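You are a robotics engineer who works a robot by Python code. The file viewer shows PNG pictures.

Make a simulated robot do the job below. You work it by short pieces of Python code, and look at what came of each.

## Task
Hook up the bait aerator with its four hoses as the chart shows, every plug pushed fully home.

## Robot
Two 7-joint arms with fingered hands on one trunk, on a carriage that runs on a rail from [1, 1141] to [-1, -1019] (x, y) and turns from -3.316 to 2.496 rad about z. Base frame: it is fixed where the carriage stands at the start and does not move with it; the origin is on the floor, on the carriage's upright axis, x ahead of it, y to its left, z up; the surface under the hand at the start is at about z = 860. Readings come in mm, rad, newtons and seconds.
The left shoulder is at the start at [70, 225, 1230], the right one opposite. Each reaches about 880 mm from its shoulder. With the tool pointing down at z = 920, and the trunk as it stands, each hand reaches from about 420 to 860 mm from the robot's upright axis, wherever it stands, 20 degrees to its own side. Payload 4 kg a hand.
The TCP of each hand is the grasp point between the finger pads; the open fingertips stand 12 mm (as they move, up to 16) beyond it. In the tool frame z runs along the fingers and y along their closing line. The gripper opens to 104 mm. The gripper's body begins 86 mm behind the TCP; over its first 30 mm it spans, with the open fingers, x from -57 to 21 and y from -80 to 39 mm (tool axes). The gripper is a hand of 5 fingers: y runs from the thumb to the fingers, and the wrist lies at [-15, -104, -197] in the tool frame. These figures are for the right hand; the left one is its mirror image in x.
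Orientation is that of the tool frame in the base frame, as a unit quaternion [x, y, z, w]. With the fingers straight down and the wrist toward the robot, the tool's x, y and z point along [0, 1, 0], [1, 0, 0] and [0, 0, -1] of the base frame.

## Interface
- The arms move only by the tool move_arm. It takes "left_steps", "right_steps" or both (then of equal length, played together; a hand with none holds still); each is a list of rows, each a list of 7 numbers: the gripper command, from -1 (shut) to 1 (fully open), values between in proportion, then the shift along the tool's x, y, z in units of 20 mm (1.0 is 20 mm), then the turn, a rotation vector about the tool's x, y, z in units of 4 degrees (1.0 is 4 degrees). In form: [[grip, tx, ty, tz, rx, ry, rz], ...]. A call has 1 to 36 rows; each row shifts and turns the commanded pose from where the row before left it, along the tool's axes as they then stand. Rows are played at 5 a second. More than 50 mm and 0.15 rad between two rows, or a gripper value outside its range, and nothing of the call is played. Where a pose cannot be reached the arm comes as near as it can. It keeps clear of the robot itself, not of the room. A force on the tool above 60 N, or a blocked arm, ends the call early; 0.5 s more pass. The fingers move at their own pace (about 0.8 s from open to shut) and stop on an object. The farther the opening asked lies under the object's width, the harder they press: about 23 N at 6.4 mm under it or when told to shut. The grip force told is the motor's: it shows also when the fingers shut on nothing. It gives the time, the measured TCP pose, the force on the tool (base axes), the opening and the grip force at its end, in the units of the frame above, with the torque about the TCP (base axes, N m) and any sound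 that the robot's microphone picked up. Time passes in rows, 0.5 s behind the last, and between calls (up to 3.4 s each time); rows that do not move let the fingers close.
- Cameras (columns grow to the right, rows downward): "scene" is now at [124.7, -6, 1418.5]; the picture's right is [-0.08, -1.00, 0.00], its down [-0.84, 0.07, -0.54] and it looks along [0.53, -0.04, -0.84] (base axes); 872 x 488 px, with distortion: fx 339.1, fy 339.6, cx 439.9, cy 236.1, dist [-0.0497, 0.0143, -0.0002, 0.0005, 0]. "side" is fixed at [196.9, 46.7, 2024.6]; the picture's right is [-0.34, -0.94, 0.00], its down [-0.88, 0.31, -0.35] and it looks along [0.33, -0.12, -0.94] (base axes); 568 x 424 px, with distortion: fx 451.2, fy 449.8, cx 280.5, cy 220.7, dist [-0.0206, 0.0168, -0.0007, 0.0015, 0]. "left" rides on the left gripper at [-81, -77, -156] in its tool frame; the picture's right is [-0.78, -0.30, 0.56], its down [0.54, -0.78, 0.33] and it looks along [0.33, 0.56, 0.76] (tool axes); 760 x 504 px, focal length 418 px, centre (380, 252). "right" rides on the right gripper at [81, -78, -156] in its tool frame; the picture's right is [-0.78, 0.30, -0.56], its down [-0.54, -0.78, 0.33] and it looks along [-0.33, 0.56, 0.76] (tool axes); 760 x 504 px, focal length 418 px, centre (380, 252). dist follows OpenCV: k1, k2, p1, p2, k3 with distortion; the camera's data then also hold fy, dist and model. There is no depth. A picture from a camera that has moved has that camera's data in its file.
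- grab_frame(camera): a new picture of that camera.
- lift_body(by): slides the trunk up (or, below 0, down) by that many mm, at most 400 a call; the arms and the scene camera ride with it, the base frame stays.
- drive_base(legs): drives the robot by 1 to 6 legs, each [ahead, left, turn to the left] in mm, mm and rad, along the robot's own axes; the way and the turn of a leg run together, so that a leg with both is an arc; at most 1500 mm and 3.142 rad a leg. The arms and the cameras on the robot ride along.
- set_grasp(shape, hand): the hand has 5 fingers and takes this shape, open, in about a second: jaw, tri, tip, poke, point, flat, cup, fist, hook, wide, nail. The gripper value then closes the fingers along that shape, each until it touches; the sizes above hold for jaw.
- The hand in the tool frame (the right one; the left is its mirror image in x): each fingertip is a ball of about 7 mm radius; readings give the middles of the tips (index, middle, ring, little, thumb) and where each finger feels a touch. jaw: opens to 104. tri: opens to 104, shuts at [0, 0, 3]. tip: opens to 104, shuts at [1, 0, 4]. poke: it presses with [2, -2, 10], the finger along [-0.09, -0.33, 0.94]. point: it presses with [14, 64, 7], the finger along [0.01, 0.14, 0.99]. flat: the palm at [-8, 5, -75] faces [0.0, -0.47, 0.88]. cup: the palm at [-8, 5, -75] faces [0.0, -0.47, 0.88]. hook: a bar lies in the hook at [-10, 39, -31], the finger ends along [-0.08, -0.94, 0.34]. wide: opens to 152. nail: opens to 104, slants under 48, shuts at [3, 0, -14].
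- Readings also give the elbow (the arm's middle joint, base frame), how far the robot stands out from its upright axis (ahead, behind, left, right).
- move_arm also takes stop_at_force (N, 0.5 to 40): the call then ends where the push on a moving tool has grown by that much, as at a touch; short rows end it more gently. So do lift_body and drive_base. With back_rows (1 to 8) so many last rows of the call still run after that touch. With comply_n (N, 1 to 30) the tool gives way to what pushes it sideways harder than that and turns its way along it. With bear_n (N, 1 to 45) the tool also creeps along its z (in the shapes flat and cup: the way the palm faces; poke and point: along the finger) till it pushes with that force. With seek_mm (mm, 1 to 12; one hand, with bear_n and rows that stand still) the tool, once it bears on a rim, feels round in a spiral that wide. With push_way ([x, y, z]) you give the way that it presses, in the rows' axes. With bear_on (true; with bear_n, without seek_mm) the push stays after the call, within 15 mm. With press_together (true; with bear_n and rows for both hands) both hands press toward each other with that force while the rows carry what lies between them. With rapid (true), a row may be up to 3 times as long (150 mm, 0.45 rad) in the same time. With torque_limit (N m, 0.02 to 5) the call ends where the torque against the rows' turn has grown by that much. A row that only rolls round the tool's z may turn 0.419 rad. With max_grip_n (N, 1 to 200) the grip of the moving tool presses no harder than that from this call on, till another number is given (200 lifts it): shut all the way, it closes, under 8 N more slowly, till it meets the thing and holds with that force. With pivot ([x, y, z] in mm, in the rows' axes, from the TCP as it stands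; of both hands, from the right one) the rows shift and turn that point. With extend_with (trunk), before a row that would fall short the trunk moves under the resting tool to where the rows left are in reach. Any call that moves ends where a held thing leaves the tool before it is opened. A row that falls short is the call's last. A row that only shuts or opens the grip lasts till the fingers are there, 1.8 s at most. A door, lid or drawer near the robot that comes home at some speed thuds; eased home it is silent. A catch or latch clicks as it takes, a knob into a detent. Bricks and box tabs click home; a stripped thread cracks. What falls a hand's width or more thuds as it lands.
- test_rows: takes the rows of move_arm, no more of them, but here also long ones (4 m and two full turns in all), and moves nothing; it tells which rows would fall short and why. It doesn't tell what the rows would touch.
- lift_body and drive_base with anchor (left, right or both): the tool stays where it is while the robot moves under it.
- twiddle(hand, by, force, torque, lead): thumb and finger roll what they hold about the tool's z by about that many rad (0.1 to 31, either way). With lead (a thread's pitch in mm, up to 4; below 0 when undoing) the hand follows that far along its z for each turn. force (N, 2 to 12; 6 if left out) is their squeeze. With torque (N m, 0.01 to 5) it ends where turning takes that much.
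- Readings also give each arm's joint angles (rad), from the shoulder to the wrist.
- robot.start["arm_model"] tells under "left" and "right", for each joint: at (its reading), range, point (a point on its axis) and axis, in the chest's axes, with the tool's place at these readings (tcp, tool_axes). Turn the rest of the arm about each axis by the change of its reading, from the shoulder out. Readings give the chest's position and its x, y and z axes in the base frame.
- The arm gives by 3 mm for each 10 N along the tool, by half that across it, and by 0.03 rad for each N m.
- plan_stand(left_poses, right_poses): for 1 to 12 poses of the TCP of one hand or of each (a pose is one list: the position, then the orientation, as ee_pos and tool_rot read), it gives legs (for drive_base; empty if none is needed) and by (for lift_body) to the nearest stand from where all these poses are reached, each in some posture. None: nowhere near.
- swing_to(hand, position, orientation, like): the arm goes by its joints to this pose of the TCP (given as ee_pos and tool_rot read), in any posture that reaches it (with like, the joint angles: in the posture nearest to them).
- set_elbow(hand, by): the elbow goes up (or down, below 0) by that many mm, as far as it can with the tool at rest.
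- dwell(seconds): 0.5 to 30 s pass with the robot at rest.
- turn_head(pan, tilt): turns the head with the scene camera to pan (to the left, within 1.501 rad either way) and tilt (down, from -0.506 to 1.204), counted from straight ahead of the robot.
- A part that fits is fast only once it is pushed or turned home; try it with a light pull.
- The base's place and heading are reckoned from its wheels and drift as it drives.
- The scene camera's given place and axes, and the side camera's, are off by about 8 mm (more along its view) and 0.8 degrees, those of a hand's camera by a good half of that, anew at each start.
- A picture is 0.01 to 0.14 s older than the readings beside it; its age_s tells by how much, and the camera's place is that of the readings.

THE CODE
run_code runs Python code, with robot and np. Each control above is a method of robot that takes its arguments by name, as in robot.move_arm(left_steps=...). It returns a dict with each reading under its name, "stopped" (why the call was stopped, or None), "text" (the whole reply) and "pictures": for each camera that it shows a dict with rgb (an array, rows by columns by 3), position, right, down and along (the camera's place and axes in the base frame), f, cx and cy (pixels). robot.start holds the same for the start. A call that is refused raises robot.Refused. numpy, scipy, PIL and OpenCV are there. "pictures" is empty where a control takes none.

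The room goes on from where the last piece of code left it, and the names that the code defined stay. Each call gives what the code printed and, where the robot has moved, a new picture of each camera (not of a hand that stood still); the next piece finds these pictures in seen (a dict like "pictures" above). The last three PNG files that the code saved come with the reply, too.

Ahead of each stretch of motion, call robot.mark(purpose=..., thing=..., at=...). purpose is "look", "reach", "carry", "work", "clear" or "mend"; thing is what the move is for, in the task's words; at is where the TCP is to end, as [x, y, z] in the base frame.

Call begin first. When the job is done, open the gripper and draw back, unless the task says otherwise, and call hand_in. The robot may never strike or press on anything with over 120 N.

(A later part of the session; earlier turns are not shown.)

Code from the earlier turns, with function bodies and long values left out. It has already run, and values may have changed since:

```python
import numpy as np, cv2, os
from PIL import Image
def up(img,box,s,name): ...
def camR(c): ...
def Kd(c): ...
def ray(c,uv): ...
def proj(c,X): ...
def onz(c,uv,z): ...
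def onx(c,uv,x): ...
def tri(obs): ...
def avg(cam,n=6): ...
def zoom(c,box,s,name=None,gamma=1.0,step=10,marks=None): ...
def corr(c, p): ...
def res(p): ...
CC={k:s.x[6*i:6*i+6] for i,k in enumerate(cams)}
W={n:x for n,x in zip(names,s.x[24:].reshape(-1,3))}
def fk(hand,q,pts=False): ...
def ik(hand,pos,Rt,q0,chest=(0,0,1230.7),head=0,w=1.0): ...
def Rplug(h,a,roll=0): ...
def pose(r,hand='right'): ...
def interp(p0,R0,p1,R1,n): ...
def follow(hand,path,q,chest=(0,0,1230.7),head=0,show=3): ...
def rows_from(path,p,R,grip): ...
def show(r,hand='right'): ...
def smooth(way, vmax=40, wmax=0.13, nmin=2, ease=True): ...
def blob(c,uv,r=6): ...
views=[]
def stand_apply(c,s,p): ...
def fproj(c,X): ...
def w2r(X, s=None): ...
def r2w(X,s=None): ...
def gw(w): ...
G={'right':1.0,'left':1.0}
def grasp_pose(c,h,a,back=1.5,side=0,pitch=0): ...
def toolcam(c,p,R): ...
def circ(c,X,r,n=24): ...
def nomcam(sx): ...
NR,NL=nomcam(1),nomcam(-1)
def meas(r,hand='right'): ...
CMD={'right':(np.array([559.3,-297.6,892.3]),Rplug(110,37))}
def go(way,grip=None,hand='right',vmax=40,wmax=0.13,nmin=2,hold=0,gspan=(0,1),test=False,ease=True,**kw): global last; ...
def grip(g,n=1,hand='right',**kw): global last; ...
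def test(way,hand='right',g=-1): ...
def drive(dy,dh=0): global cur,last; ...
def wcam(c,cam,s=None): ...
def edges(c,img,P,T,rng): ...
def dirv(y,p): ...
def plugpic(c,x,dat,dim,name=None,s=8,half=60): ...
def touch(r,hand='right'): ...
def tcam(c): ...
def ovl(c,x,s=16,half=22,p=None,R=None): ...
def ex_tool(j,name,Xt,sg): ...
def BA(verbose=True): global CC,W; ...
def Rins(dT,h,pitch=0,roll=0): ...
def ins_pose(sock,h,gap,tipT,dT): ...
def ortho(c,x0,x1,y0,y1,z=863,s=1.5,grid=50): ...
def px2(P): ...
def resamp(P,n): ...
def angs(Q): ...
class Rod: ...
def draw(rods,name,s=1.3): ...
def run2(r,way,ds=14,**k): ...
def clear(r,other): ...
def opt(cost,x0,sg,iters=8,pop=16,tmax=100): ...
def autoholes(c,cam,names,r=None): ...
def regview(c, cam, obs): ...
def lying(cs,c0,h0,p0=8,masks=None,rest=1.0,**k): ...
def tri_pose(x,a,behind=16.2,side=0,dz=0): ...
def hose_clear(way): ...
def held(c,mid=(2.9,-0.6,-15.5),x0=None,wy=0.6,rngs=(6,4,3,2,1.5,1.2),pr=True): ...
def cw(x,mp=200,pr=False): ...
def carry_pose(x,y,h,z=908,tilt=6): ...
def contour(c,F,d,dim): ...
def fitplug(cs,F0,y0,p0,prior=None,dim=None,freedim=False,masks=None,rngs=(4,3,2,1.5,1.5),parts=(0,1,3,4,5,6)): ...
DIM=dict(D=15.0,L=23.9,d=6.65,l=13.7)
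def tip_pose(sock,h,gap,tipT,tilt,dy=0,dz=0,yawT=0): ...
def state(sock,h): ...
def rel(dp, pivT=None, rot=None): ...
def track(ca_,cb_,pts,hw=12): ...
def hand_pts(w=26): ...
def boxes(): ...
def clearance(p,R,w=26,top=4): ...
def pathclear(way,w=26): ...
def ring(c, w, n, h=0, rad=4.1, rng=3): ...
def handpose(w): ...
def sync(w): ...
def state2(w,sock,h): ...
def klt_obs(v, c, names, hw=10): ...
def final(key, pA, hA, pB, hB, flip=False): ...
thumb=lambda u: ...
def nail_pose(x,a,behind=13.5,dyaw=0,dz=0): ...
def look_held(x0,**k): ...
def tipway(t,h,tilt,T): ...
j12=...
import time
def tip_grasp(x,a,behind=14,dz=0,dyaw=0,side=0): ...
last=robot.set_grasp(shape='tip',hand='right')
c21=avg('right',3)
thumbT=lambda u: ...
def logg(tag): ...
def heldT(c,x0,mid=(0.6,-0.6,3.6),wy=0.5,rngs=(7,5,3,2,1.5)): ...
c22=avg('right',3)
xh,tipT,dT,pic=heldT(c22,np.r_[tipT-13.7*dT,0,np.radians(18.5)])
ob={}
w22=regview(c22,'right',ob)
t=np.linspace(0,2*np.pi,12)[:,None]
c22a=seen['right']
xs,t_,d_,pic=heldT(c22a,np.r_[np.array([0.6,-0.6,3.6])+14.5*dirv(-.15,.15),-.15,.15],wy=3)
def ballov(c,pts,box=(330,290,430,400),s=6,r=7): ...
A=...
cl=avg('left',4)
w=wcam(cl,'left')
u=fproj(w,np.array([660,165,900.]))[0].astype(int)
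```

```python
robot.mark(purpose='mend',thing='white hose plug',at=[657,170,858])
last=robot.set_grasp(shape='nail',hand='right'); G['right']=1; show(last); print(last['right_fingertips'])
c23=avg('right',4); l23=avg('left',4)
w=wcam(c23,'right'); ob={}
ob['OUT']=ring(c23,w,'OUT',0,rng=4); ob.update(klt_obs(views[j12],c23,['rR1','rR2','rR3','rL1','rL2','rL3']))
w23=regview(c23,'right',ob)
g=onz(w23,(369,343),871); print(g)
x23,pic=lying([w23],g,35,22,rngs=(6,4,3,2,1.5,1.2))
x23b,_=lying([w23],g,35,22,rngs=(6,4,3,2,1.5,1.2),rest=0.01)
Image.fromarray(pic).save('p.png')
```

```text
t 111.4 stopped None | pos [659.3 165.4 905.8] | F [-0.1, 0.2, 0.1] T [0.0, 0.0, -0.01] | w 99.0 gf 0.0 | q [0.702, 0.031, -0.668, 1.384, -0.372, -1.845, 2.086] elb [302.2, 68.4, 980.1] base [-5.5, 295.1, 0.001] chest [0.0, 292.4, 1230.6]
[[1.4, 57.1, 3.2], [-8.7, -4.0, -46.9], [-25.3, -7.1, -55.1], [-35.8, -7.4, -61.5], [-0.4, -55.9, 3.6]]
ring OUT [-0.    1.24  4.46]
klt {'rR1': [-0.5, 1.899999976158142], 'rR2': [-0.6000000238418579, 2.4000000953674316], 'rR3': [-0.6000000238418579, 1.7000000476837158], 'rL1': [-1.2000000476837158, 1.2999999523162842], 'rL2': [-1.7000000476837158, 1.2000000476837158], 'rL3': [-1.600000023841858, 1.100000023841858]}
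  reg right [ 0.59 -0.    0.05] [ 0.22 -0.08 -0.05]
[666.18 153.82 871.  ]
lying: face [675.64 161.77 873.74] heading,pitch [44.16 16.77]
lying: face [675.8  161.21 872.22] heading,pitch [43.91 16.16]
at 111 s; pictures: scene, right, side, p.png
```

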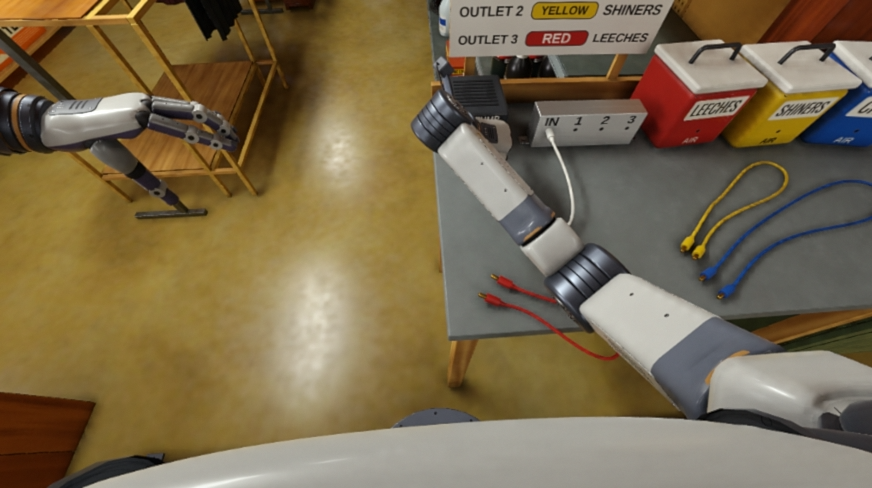

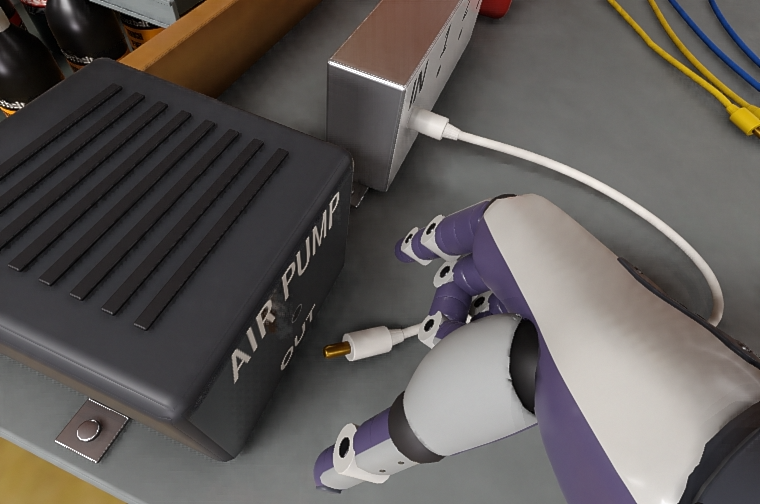

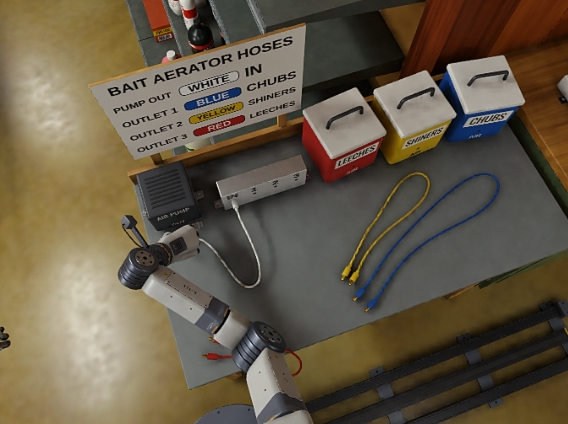

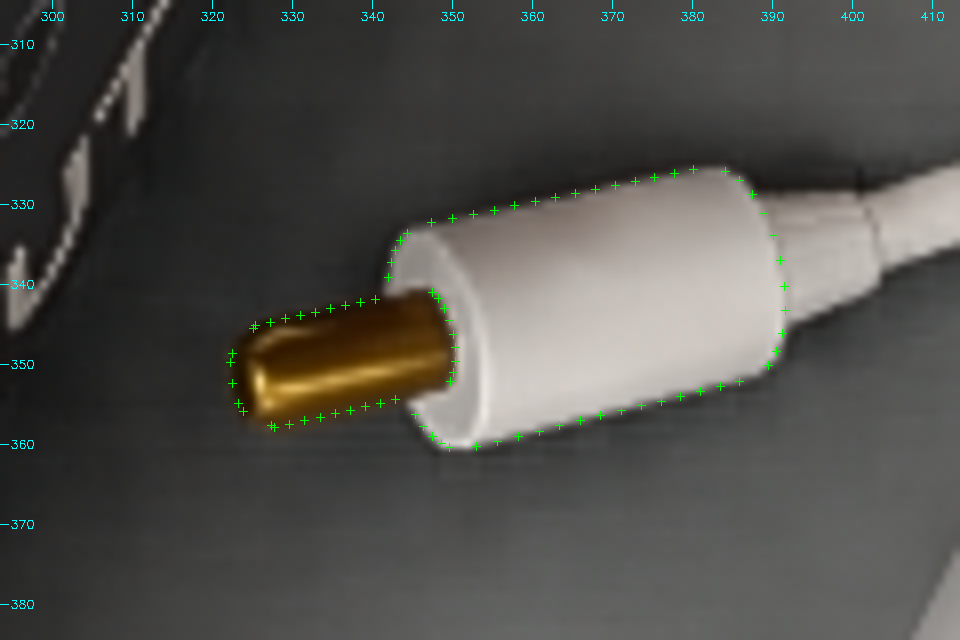

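```python
Image.fromarray(np.hstack([zoom(c23,(295,414,385,504),8,gamma=0.7),zoom(c23,(380,195,470,285),8,gamma=0.7)])).save('r.png')
for a in (17,20,23):
  for dy in (0,-8,-14):
    pg,Rg=nail_pose(x23,a,13.5,dy,3.5); print(a,dy,pg.round(1),clearance(pg,Rg,26,1))
for v in [e for e in ['ca','cb','cc_','cd','ce','cf','cg','ch','ci','cj','ck','c10','c11','c12','c13','c14','c15','c16','c17','c18'] if e in globals() and isinstance(globals()[e],dict)]:
    print(v, np.array(globals()[v]['position']).round(0), end='; ')
ims=[zoom(globals()[v],(300,270,450,400),3,step=50) for v in ['ca','cb','cc_','ce','cf','cg','ch','ci','cj','c10','c11','c12','c13','c14','c15','c16']]
Image.fromarray(np.vstack([np.hstack(ims[i:i+4]) for i in range(0,16,4)])).save('hist.png')
```

```text
17 0 [667.8 153.7 858.5] [('pump', (np.float64(-5.9), [2.0, 52.0, -39.0]))]
17 -8 [667.9 153.5 858.5] [('pump', (np.float64(0.4), [2.0, 52.0, -39.0]))]
17 -14 [667.9 153.3 858.5] [('pump', (np.float64(5.7), [2.0, 52.0, -39.0]))]
20 0 [668.3 154.3 858.6] [('pump', (np.float64(-5.1), [2.0, 52.0, -39.0]))]
20 -8 [668.5 154.  858.6] [('pump', (np.float64(1.4), [2.0, 52.0, -39.0]))]
20 -14 [668.6 153.7 858.6] [('pump', (np.float64(6.8), [2.0, 52.0, -39.0]))]
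23 0 [668.9 154.8 858.7] [('pump', (np.float64(-4.2), [2.0, 52.0, -39.0]))]
23 -8 [669.1 154.4 858.7] [('pump', (np.float64(2.4), [2.0, 52.0, -39.0]))]
23 -14 [669.2 154.1 858.7] [('pump', (np.float64(7.8), [2.0, 47.0, -32.0]))]
ca [ 337.  -26. 1024.]; cb [ 339.  -24. 1051.]; cc_ [ 520.   49. 1059.]; cd [ 197.   47. 2025.]; ce [ 740.   82. 1051.]; cf [ 739.   81. 1052.]; cg [ 741.   84. 1050.]; ch [ 746.   82. 1059.]; ci [ 755.   82. 1057.]; cj [ 752.   82. 1058.]; ck [ 751.   84. 1058.]; c10 [ 642.  202. 1052.]; c11 [ 636.  196. 1028.]; c12 [ 687.  246. 1062.]; c13 [ 697.  243. 1057.]; c14 [ 697.  243. 1057.]; c15 [ 632.  195. 1035.]; c16 [ 652.  202. 1025.]; c17 [ 684.  242. 1060.]; c18 [ 684.  242. 1060.];
at 111 s; pictures: r.png, hist.png
```

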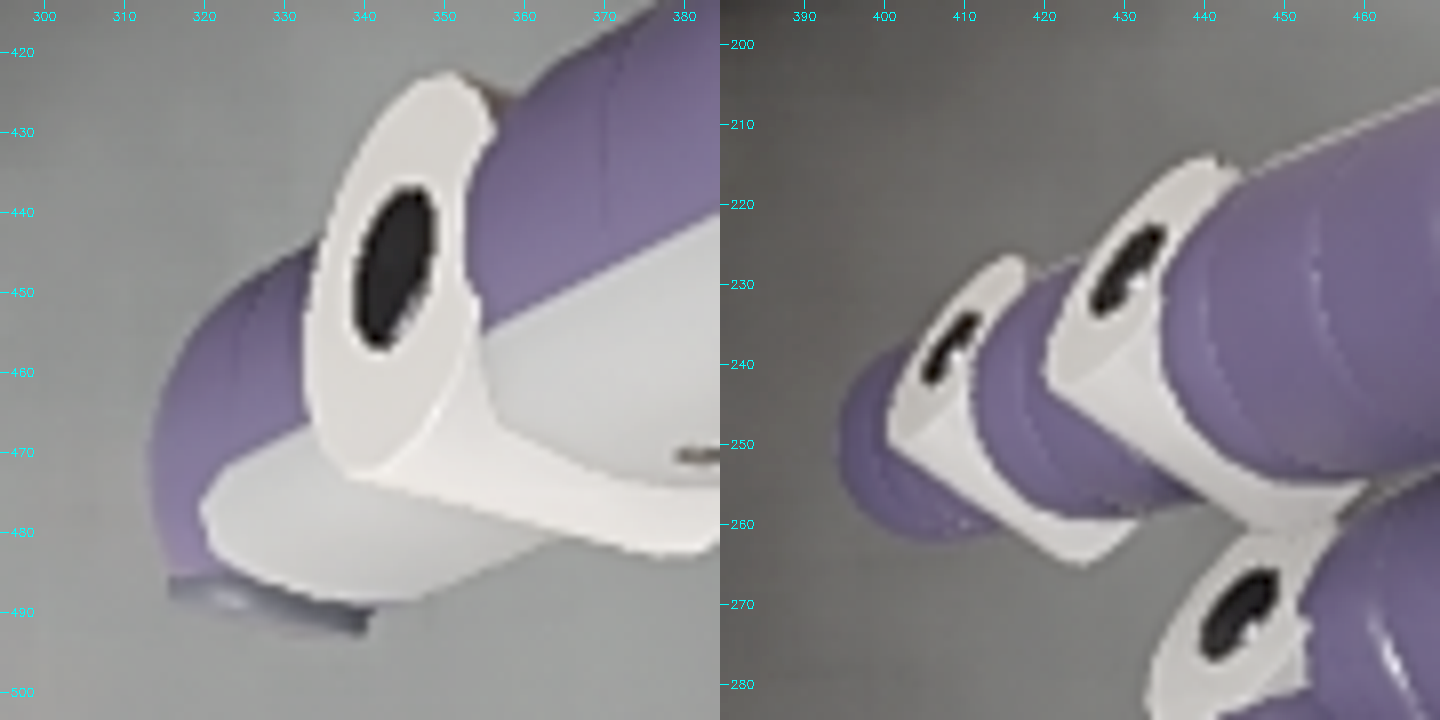

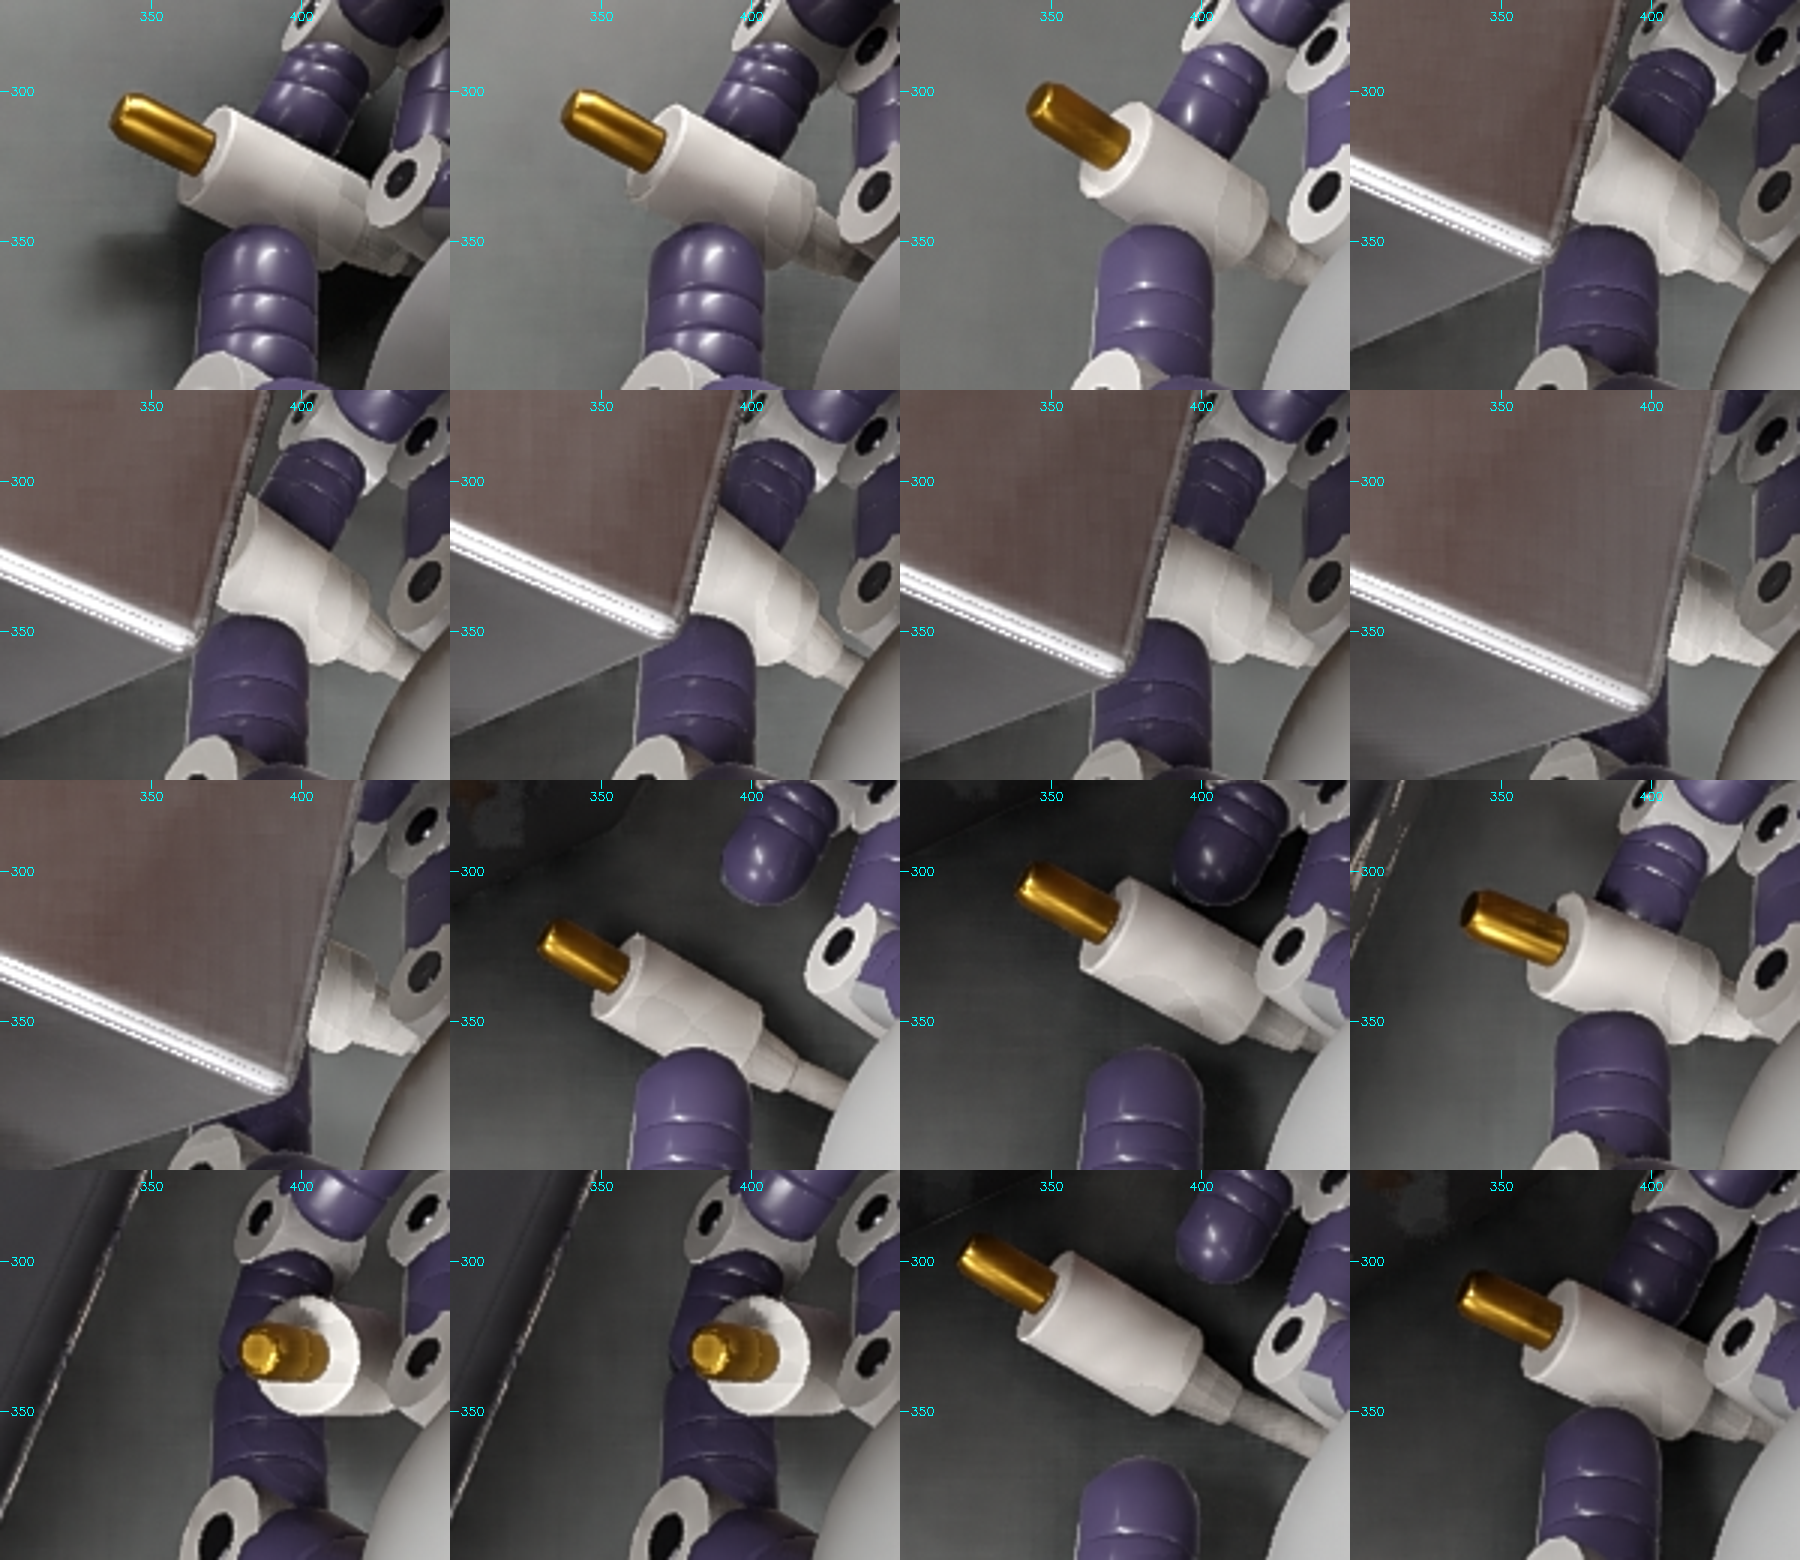

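```python
pg,Rg=nail_pose(x23,18,13.5,-14,3.5); pg=pg+[0,0,-1.5]; print(pg)
way=[((661,160,886),Rplug(12,24)),(pg+[-2,0,11],Rplug(26,19)),(pg,Rg)]
pathclear(way,28)
robot.mark(purpose='reach',thing='white hose plug',at=pg.round(0).tolist())
go(way,grip=gw(28),gspan=(0,0.45),vmax=9,wmax=0.09,hold=1); print(last['right_fingertips'])
c24=avg('right',4); zoom(c24,(280,260,500,440),5,'r.png',step=20)
```

```text
[668.11 153.46 857.  ]
min clearance (('pump', (np.float64(5.9), [2.0, 53.0, -39.0])), array([668., 153., 857.]))
t 113.6 stopped None | pos [666.1 152.7 859. ] | F [0.2, 0.3, -0.4] T [0.0, -0.01, 0.01] | w 27.7 gf 0.1 | q [0.682, 0.171, -0.696, 1.386, -0.134, -1.607, 1.705] elb [294.0, 23.2, 976.6] base [-5.5, 295.1, 0.001] chest [-0.2, 294.0, 1229.7]
   >> right joints allow a turn about the tool's z of: [1.745, -1.745]
   meas [666.4 152.6 857.8] err [-1.8 -0.8  0.8] [-0.4   0.24 -0.26]
[[2.0, 21.1, -13.6], [-8.7, -4.0, -46.9], [-25.3, -7.1, -55.1], [-35.8, -7.4, -61.5], [2.2, -21.9, -14.9]]
at 114 s; pictures: scene, right, side, r.png
```

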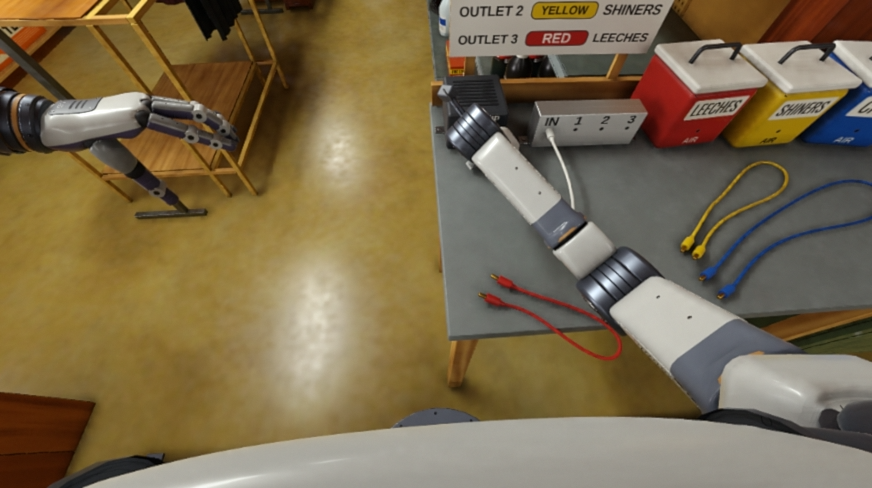

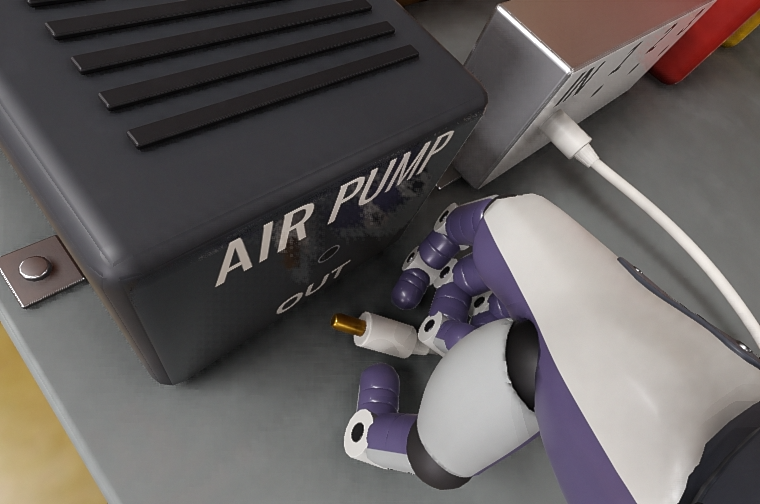

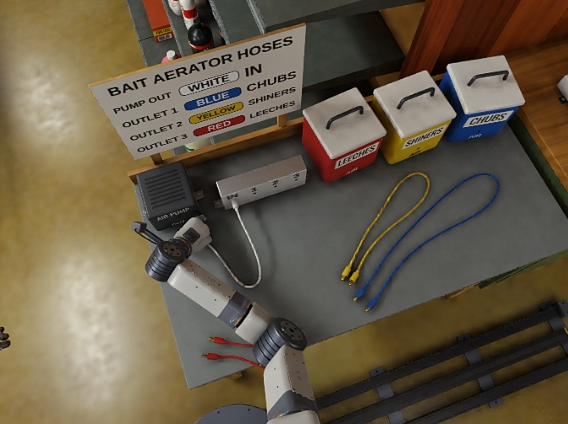

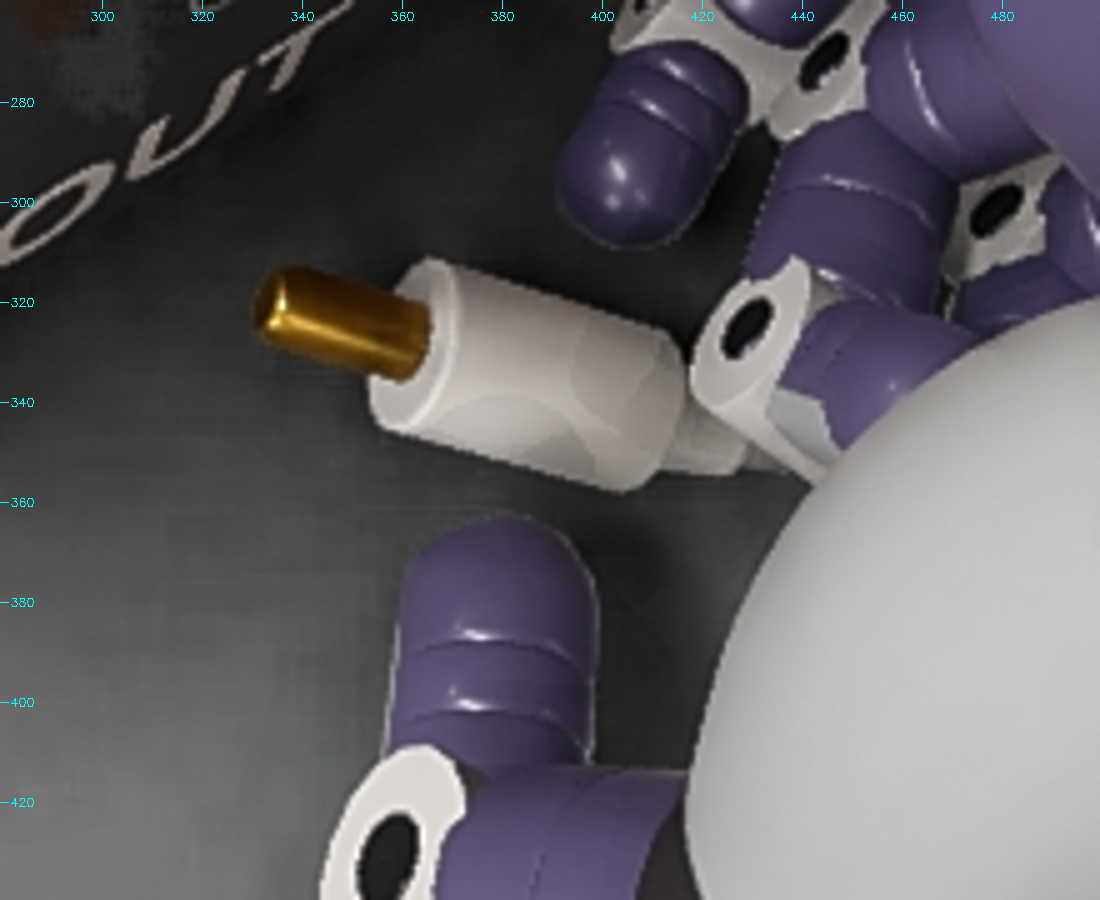

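```python
w=wcam(c24,'right'); ob={}
ob['OUT']=ring(c24,w,'OUT',0,rng=5)
w24=regview(c24,'right',ob)
mN=lambda u:(u[:,0]<412)
x24,pic=lying([w23,w24],x23[:3]-12*dirv(*x23[3:5]),44,16.7,masks=[None,mN]); Image.fromarray(pic).save('p.png')
x24b,_=lying([w24],x23[:3]-12*dirv(*x23[3:5]),44,16.7,masks=[mN],rest=0.01)
ps,Rs=handpose(w24); print(ps,meas(last)[0])
for x in (x23,x24,x24b):
    d=dirv(*x[3:5]); F=Rs.T@(x[:3]-ps); dd=Rs.T@d; s_=(F[0]-2.8)/dd[0]; print('behind',s_,'axis at pads',F-s_*dd,'dir',dd)
```

```text
ring OUT [0.65 2.28 4.4 ]
  reg right [-0.21 -0.74 -0.02] [ 0.02 -0.01  0.  ]
lying: face [676.09 160.8  870.52] heading,pitch [43.27 14.54]
lying: face [676.04 161.58 871.89] heading,pitch [44.1  16.43]
[667.39 152.15 856.86] [666.35 152.65 857.8 ]
behind 14.084038817919115 axis at pads [  2.8   -0.87 -12.56] dir [ 0.97 -0.23  0.  ]
behind 12.961607152413006 axis at pads [  2.8   -0.24 -10.02] dir [ 0.97 -0.22  0.04]
behind 13.753286093937295 axis at pads [  2.8   -0.6  -10.79] dir [ 0.97 -0.23  0.01]
at 114 s; pictures: p.png
```

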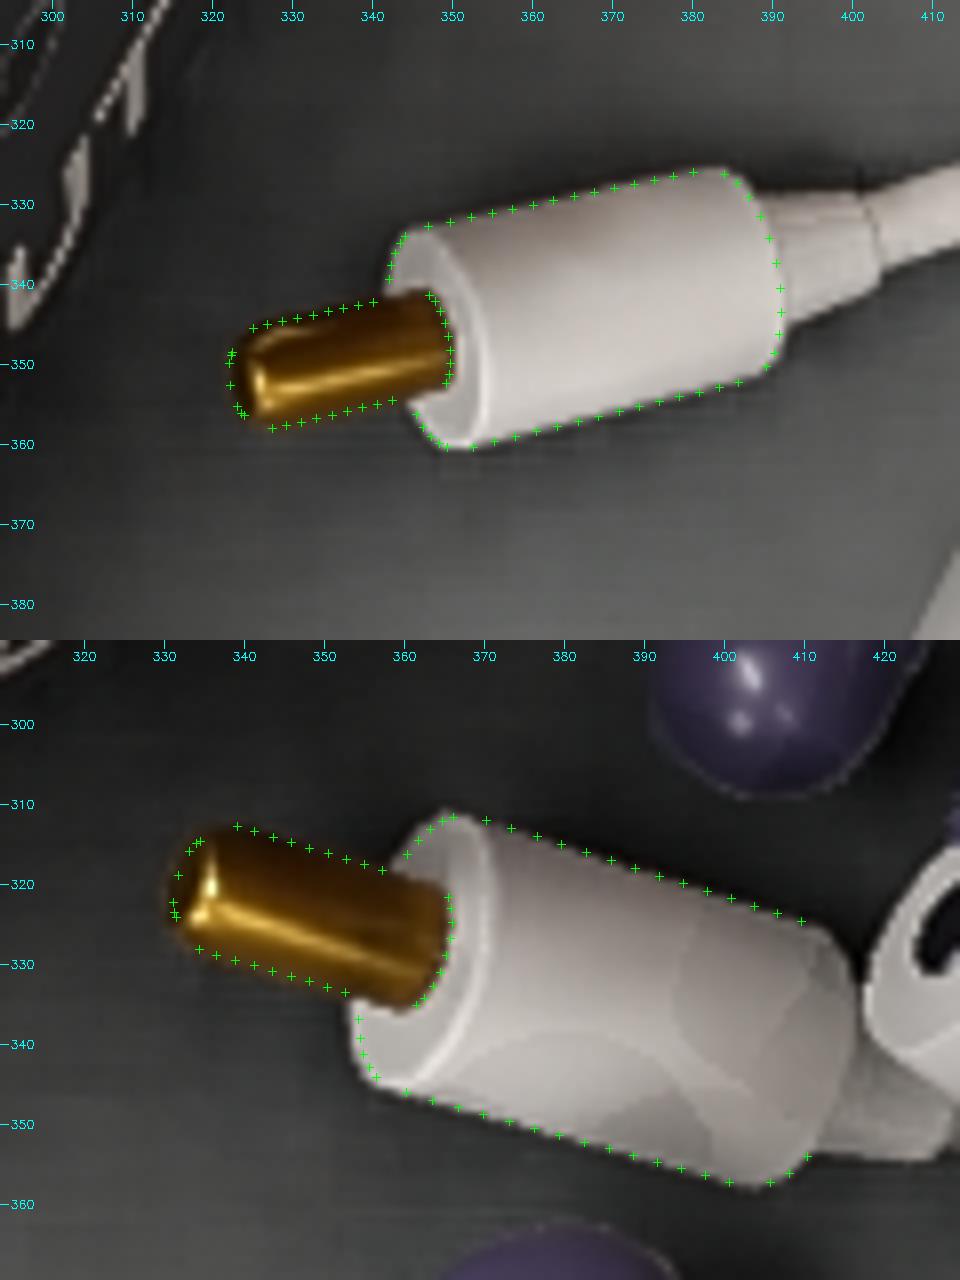

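```python
def heldN(c,x0,y0=-0.7,z0=-11,wy=0.3,wz=2.0,rngs=(7,5,3,2,1.5,1.2),pr=True,mask2=None):
    tc=tcam(c)
    def at(x):
        d=dirv(*x[3:5]); s=(x[0]-2.8)/d[0]; return x[:3]-s*d,s
    def prior(x):
        a,s=at(x); return np.r_[(a[1]-y0)/wy,(a[2]-z0)/wz,x[3]/0.3]
    m1=lambda u:((u[:,0]-385)**2+(u[:,1]-363)**2>23**2)&((u[:,0]-438)**2+(u[:,1]-333)**2>19**2)&(u[:,0]<424)
    mask=m1 if mask2 is None else (lambda u:m1(u)&mask2(u))
    x,dat,dm=fitplug([tc],x0[:3],x0[3],x0[4],prior=prior,masks=[mask],rngs=rngs)
    d=dirv(*x[3:5]); tip=x[:3]+DIM['l']*d; a,s=at(x)
    if pr: print('held: axis at pads',a.round(1),'behind %.1f'%s,'yaw,tilt',np.degrees(x[3:5]).round(1),'tip',tip.round(1))
    return x,tip,d,plugpic(tc,x,dat[0],dm)
def snap(): return robot.grab_frame(camera='right')['pictures']['right']
robot.mark(purpose='reach',thing='white hose plug',at=[668,153,858])
grip(-1,3,max_grip_n=10); logg('w2 shut groove'); cA=snap()
if 7<last['right_grip_width']<15:
    dT=dirv(*np.radians([-5,-3])); tipT=np.array([2.8,-0.7,-10.6])+27.5*dT
    pi,Ri=tip_pose('OUT',2,11,tipT,20,dy=0,dz=-0.8)
    p,R=CMD['right']
    robot.mark(purpose='carry',thing='white hose plug',at=pi.round(0).tolist())
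    go([(p+[-2,2,11],Rplug(24,18.5)),(pi,Ri)],vmax=9,wmax=0.09); logg('w2 pre'); cB=snap()
    Image.fromarray(np.hstack([zoom(c_,(320,280,440,380),7) for c_ in (cA,cB)])).save('r.png')
```

```text
t 115.4 stopped None | pos [666.2 152.7 859. ] | F [0.1, -0.3, 0.0] T [0.02, -0.02, 0.0] | w 8.7 gf 10.1 | q [0.681, 0.171, -0.696, 1.386, -0.134, -1.607, 1.705] elb [294.0, 23.2, 976.6] base [-5.5, 295.1, 0.001] chest [-0.2, 294.0, 1229.7]
   >> left_mean force: [0.2, 0.2, 0.21]
   >> right_mean force: [0.03, -0.19, 0.11]
   >> right_touch: [[1.8, 5.9, -9.9], -, -, -, [4.9, -8.9, -13.0]]
   >> right joints allow a turn about the tool's z of: [1.745, -1.745]
   tips [3.8, 10.6, -12.9] [2.8, -14.1, -15.4]
   tips [  3.8  10.6 -12.9] [  2.8 -14.1 -15.4] touch [[1.8, 5.9, -9.9], [4.9, -8.9, -13.0]]
t 117.4 stopped None | pos [663.4 165.5 888.4] | F [0.3, -0.4, 0.5] T [-0.01, 0.01, 0.01] | w 8.2 gf 9.8 | q [0.78, -0.033, -0.63, 1.185, -0.332, -1.887, 2.044] elb [318.7, 93.3, 999.8] base [-5.5, 295.1, 0.001] chest [-0.1, 294.0, 1229.7]
   >> right_touch: [[0.5, 6.6, -9.6], -, -, -, [4.2, -8.5, -11.5]]
   >> right joints allow a turn about the tool's z of: [1.222, -5.061]
   meas [663.5 165.7 887.6] err [-1.4 -0.5  0.7] [-0.15  0.44 -0.05]
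   tips [  3.6  11.2 -12.5] [  2.8 -14.1 -15.4] touch [[0.5, 6.6, -9.6], [4.2, -8.5, -11.5]]
at 118 s; pictures: scene, right, side, r.png
```

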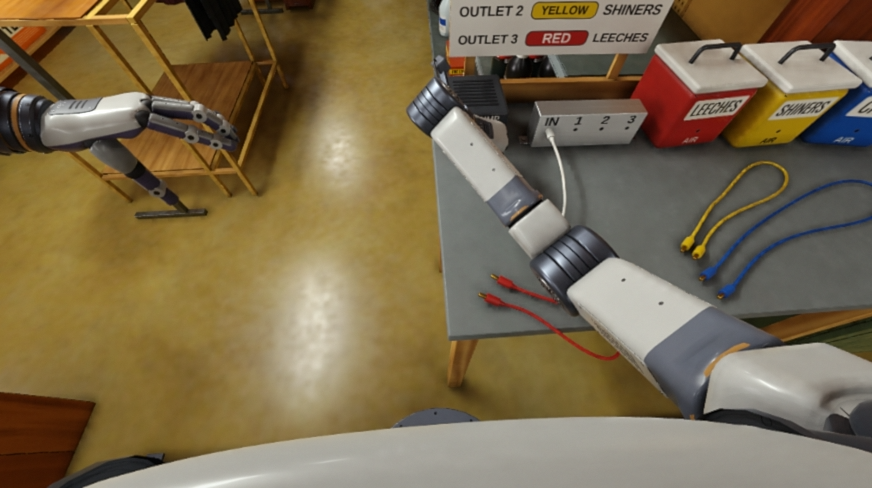

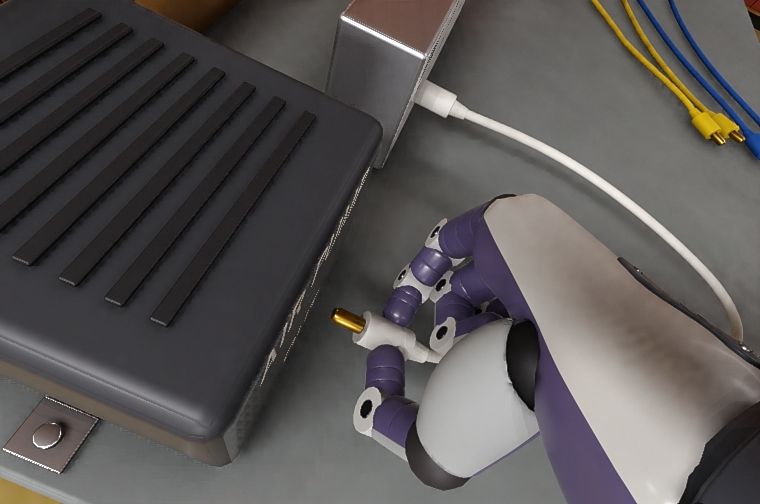

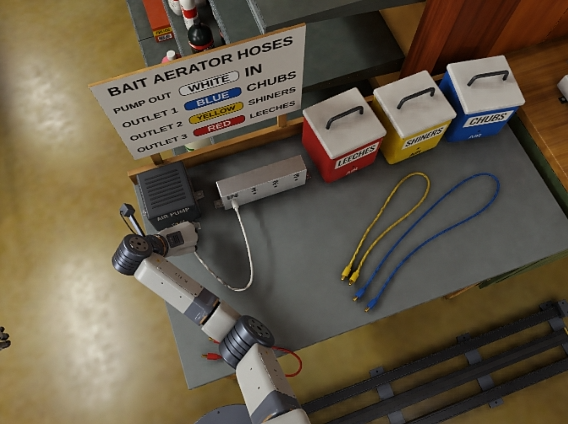

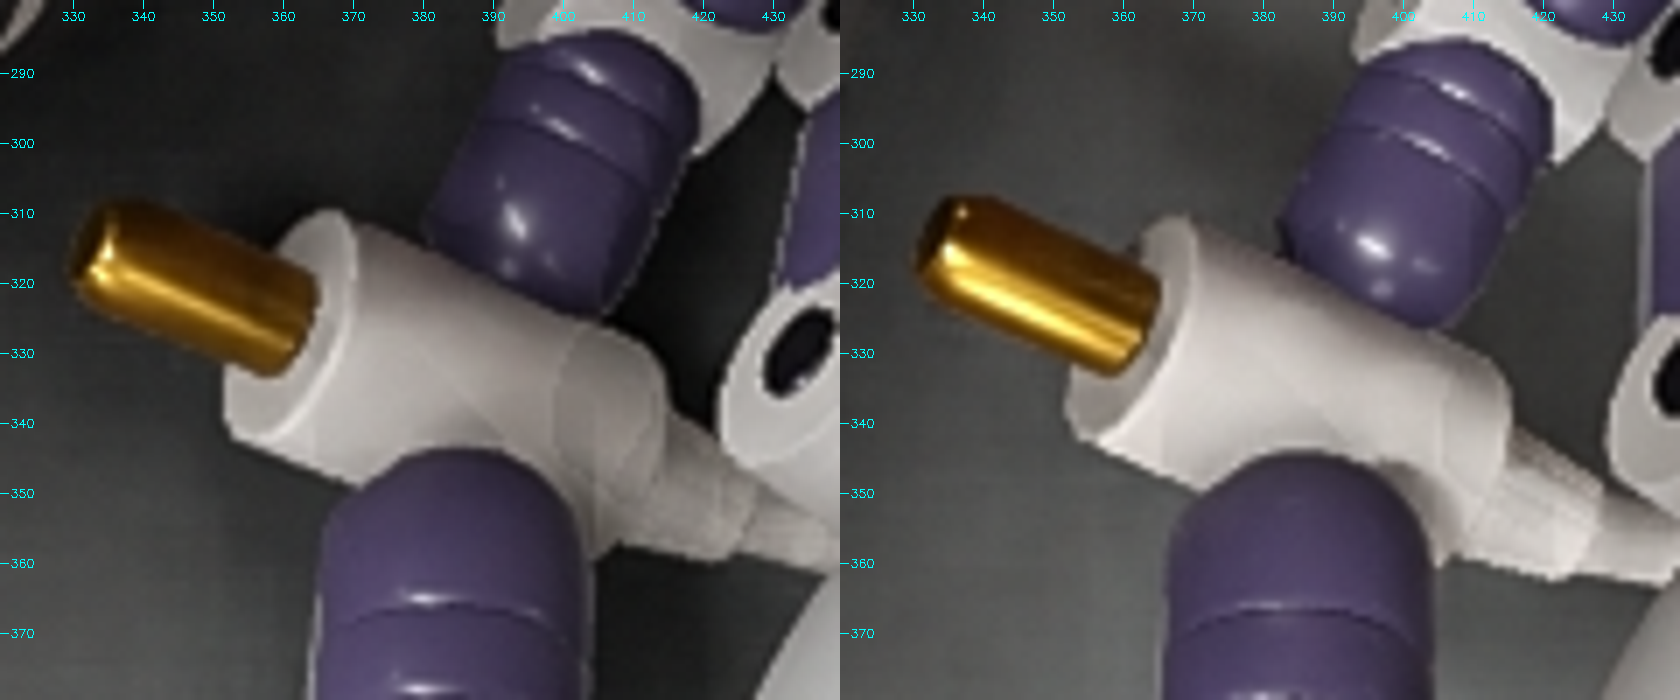

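```python
time.sleep(3.5)
c25=avg('right',3); l25=avg('left',4)
x0=np.r_[tipT-13.7*dT,np.radians([-5,-3])]
xA,_,_,_=heldN(cA,x0,y0=-1.6); xB,_,_,_=heldN(cB,x0,y0=-1.4); xh,tipT,dT,pic=heldN(c25,xB,y0=-1.4); Image.fromarray(pic).save('p.png')
heldN(c25,xB,y0=-1.4,wy=3,wz=10)
state('OUT',0)
w=wcam(c25,'right'); ob=klt_obs(views[j12],c25,['rR1','rR2','rR3','rL1','rL2','rL3']); w25=regview(c25,'right',ob); state2(w25,'OUT',0)
t=np.linspace(0,2*np.pi,12)[:,None]
zoom(c25,(260,270,440,400),7,'r.png',step=20,gamma=0.7,marks=fproj(w25,W['OUT']+4.4*(np.cos(t)*[0,1,0]+np.sin(t)*[0,0,1])))
wl=wcam(l25,'left'); u=fproj(wl,np.array([680,168,905.]))[0].astype(int); ps,Rs=handpose(w25)
zoom(l25,(u[0]-40,u[1]-30,u[0]+40,u[1]+30),14,'l.png',step=10,gamma=0.7,marks=fproj(wl,np.array([W['OUT'],ps+Rs@tipT])))
```

```text
held: axis at pads [  2.8  -1.5 -11.4] behind 14.7 yaw,tilt [-8.  -0.2] tip [ 30.9  -5.5 -11.4]
held: axis at pads [  2.8  -1.5 -10.4] behind 13.7 yaw,tilt [-5.2  2.6] tip [30.  -4.  -9.2]
held: axis at pads [ 2.8 -1.7 -9.9] behind 13.2 yaw,tilt [-3.7  7.3] tip [29.4 -3.4 -6.4]
held: axis at pads [  2.8  -1.8 -10.1] behind 13.3 yaw,tilt [-3.7  7.2] tip [29.5 -3.6 -6.7]
tip rel hole (in,left,up) [-11.09  -0.35  -5.86] plug heading 5.8 pitch 12.1
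klt {'rR1': [-0.800000011920929, 4.300000190734863], 'rR2': [-0.5, 4.599999904632568], 'rR3': [-0.6000000238418579, 4.599999904632568], 'rL1': [0.30000001192092896, 5.5], 'rL2': [0.699999988079071, 5.800000190734863], 'rL3': [0.8999999761581421, 5.800000190734863]}
  reg right [ 0.23 -1.39 -0.64] [-0.02  0.02  0.07]
seen: tip rel hole (in,left,up) [-10.64  -0.88  -5.46] plug heading 5.8 pitch 12.1
at 124 s; pictures: p.png, r.png, l.png
```

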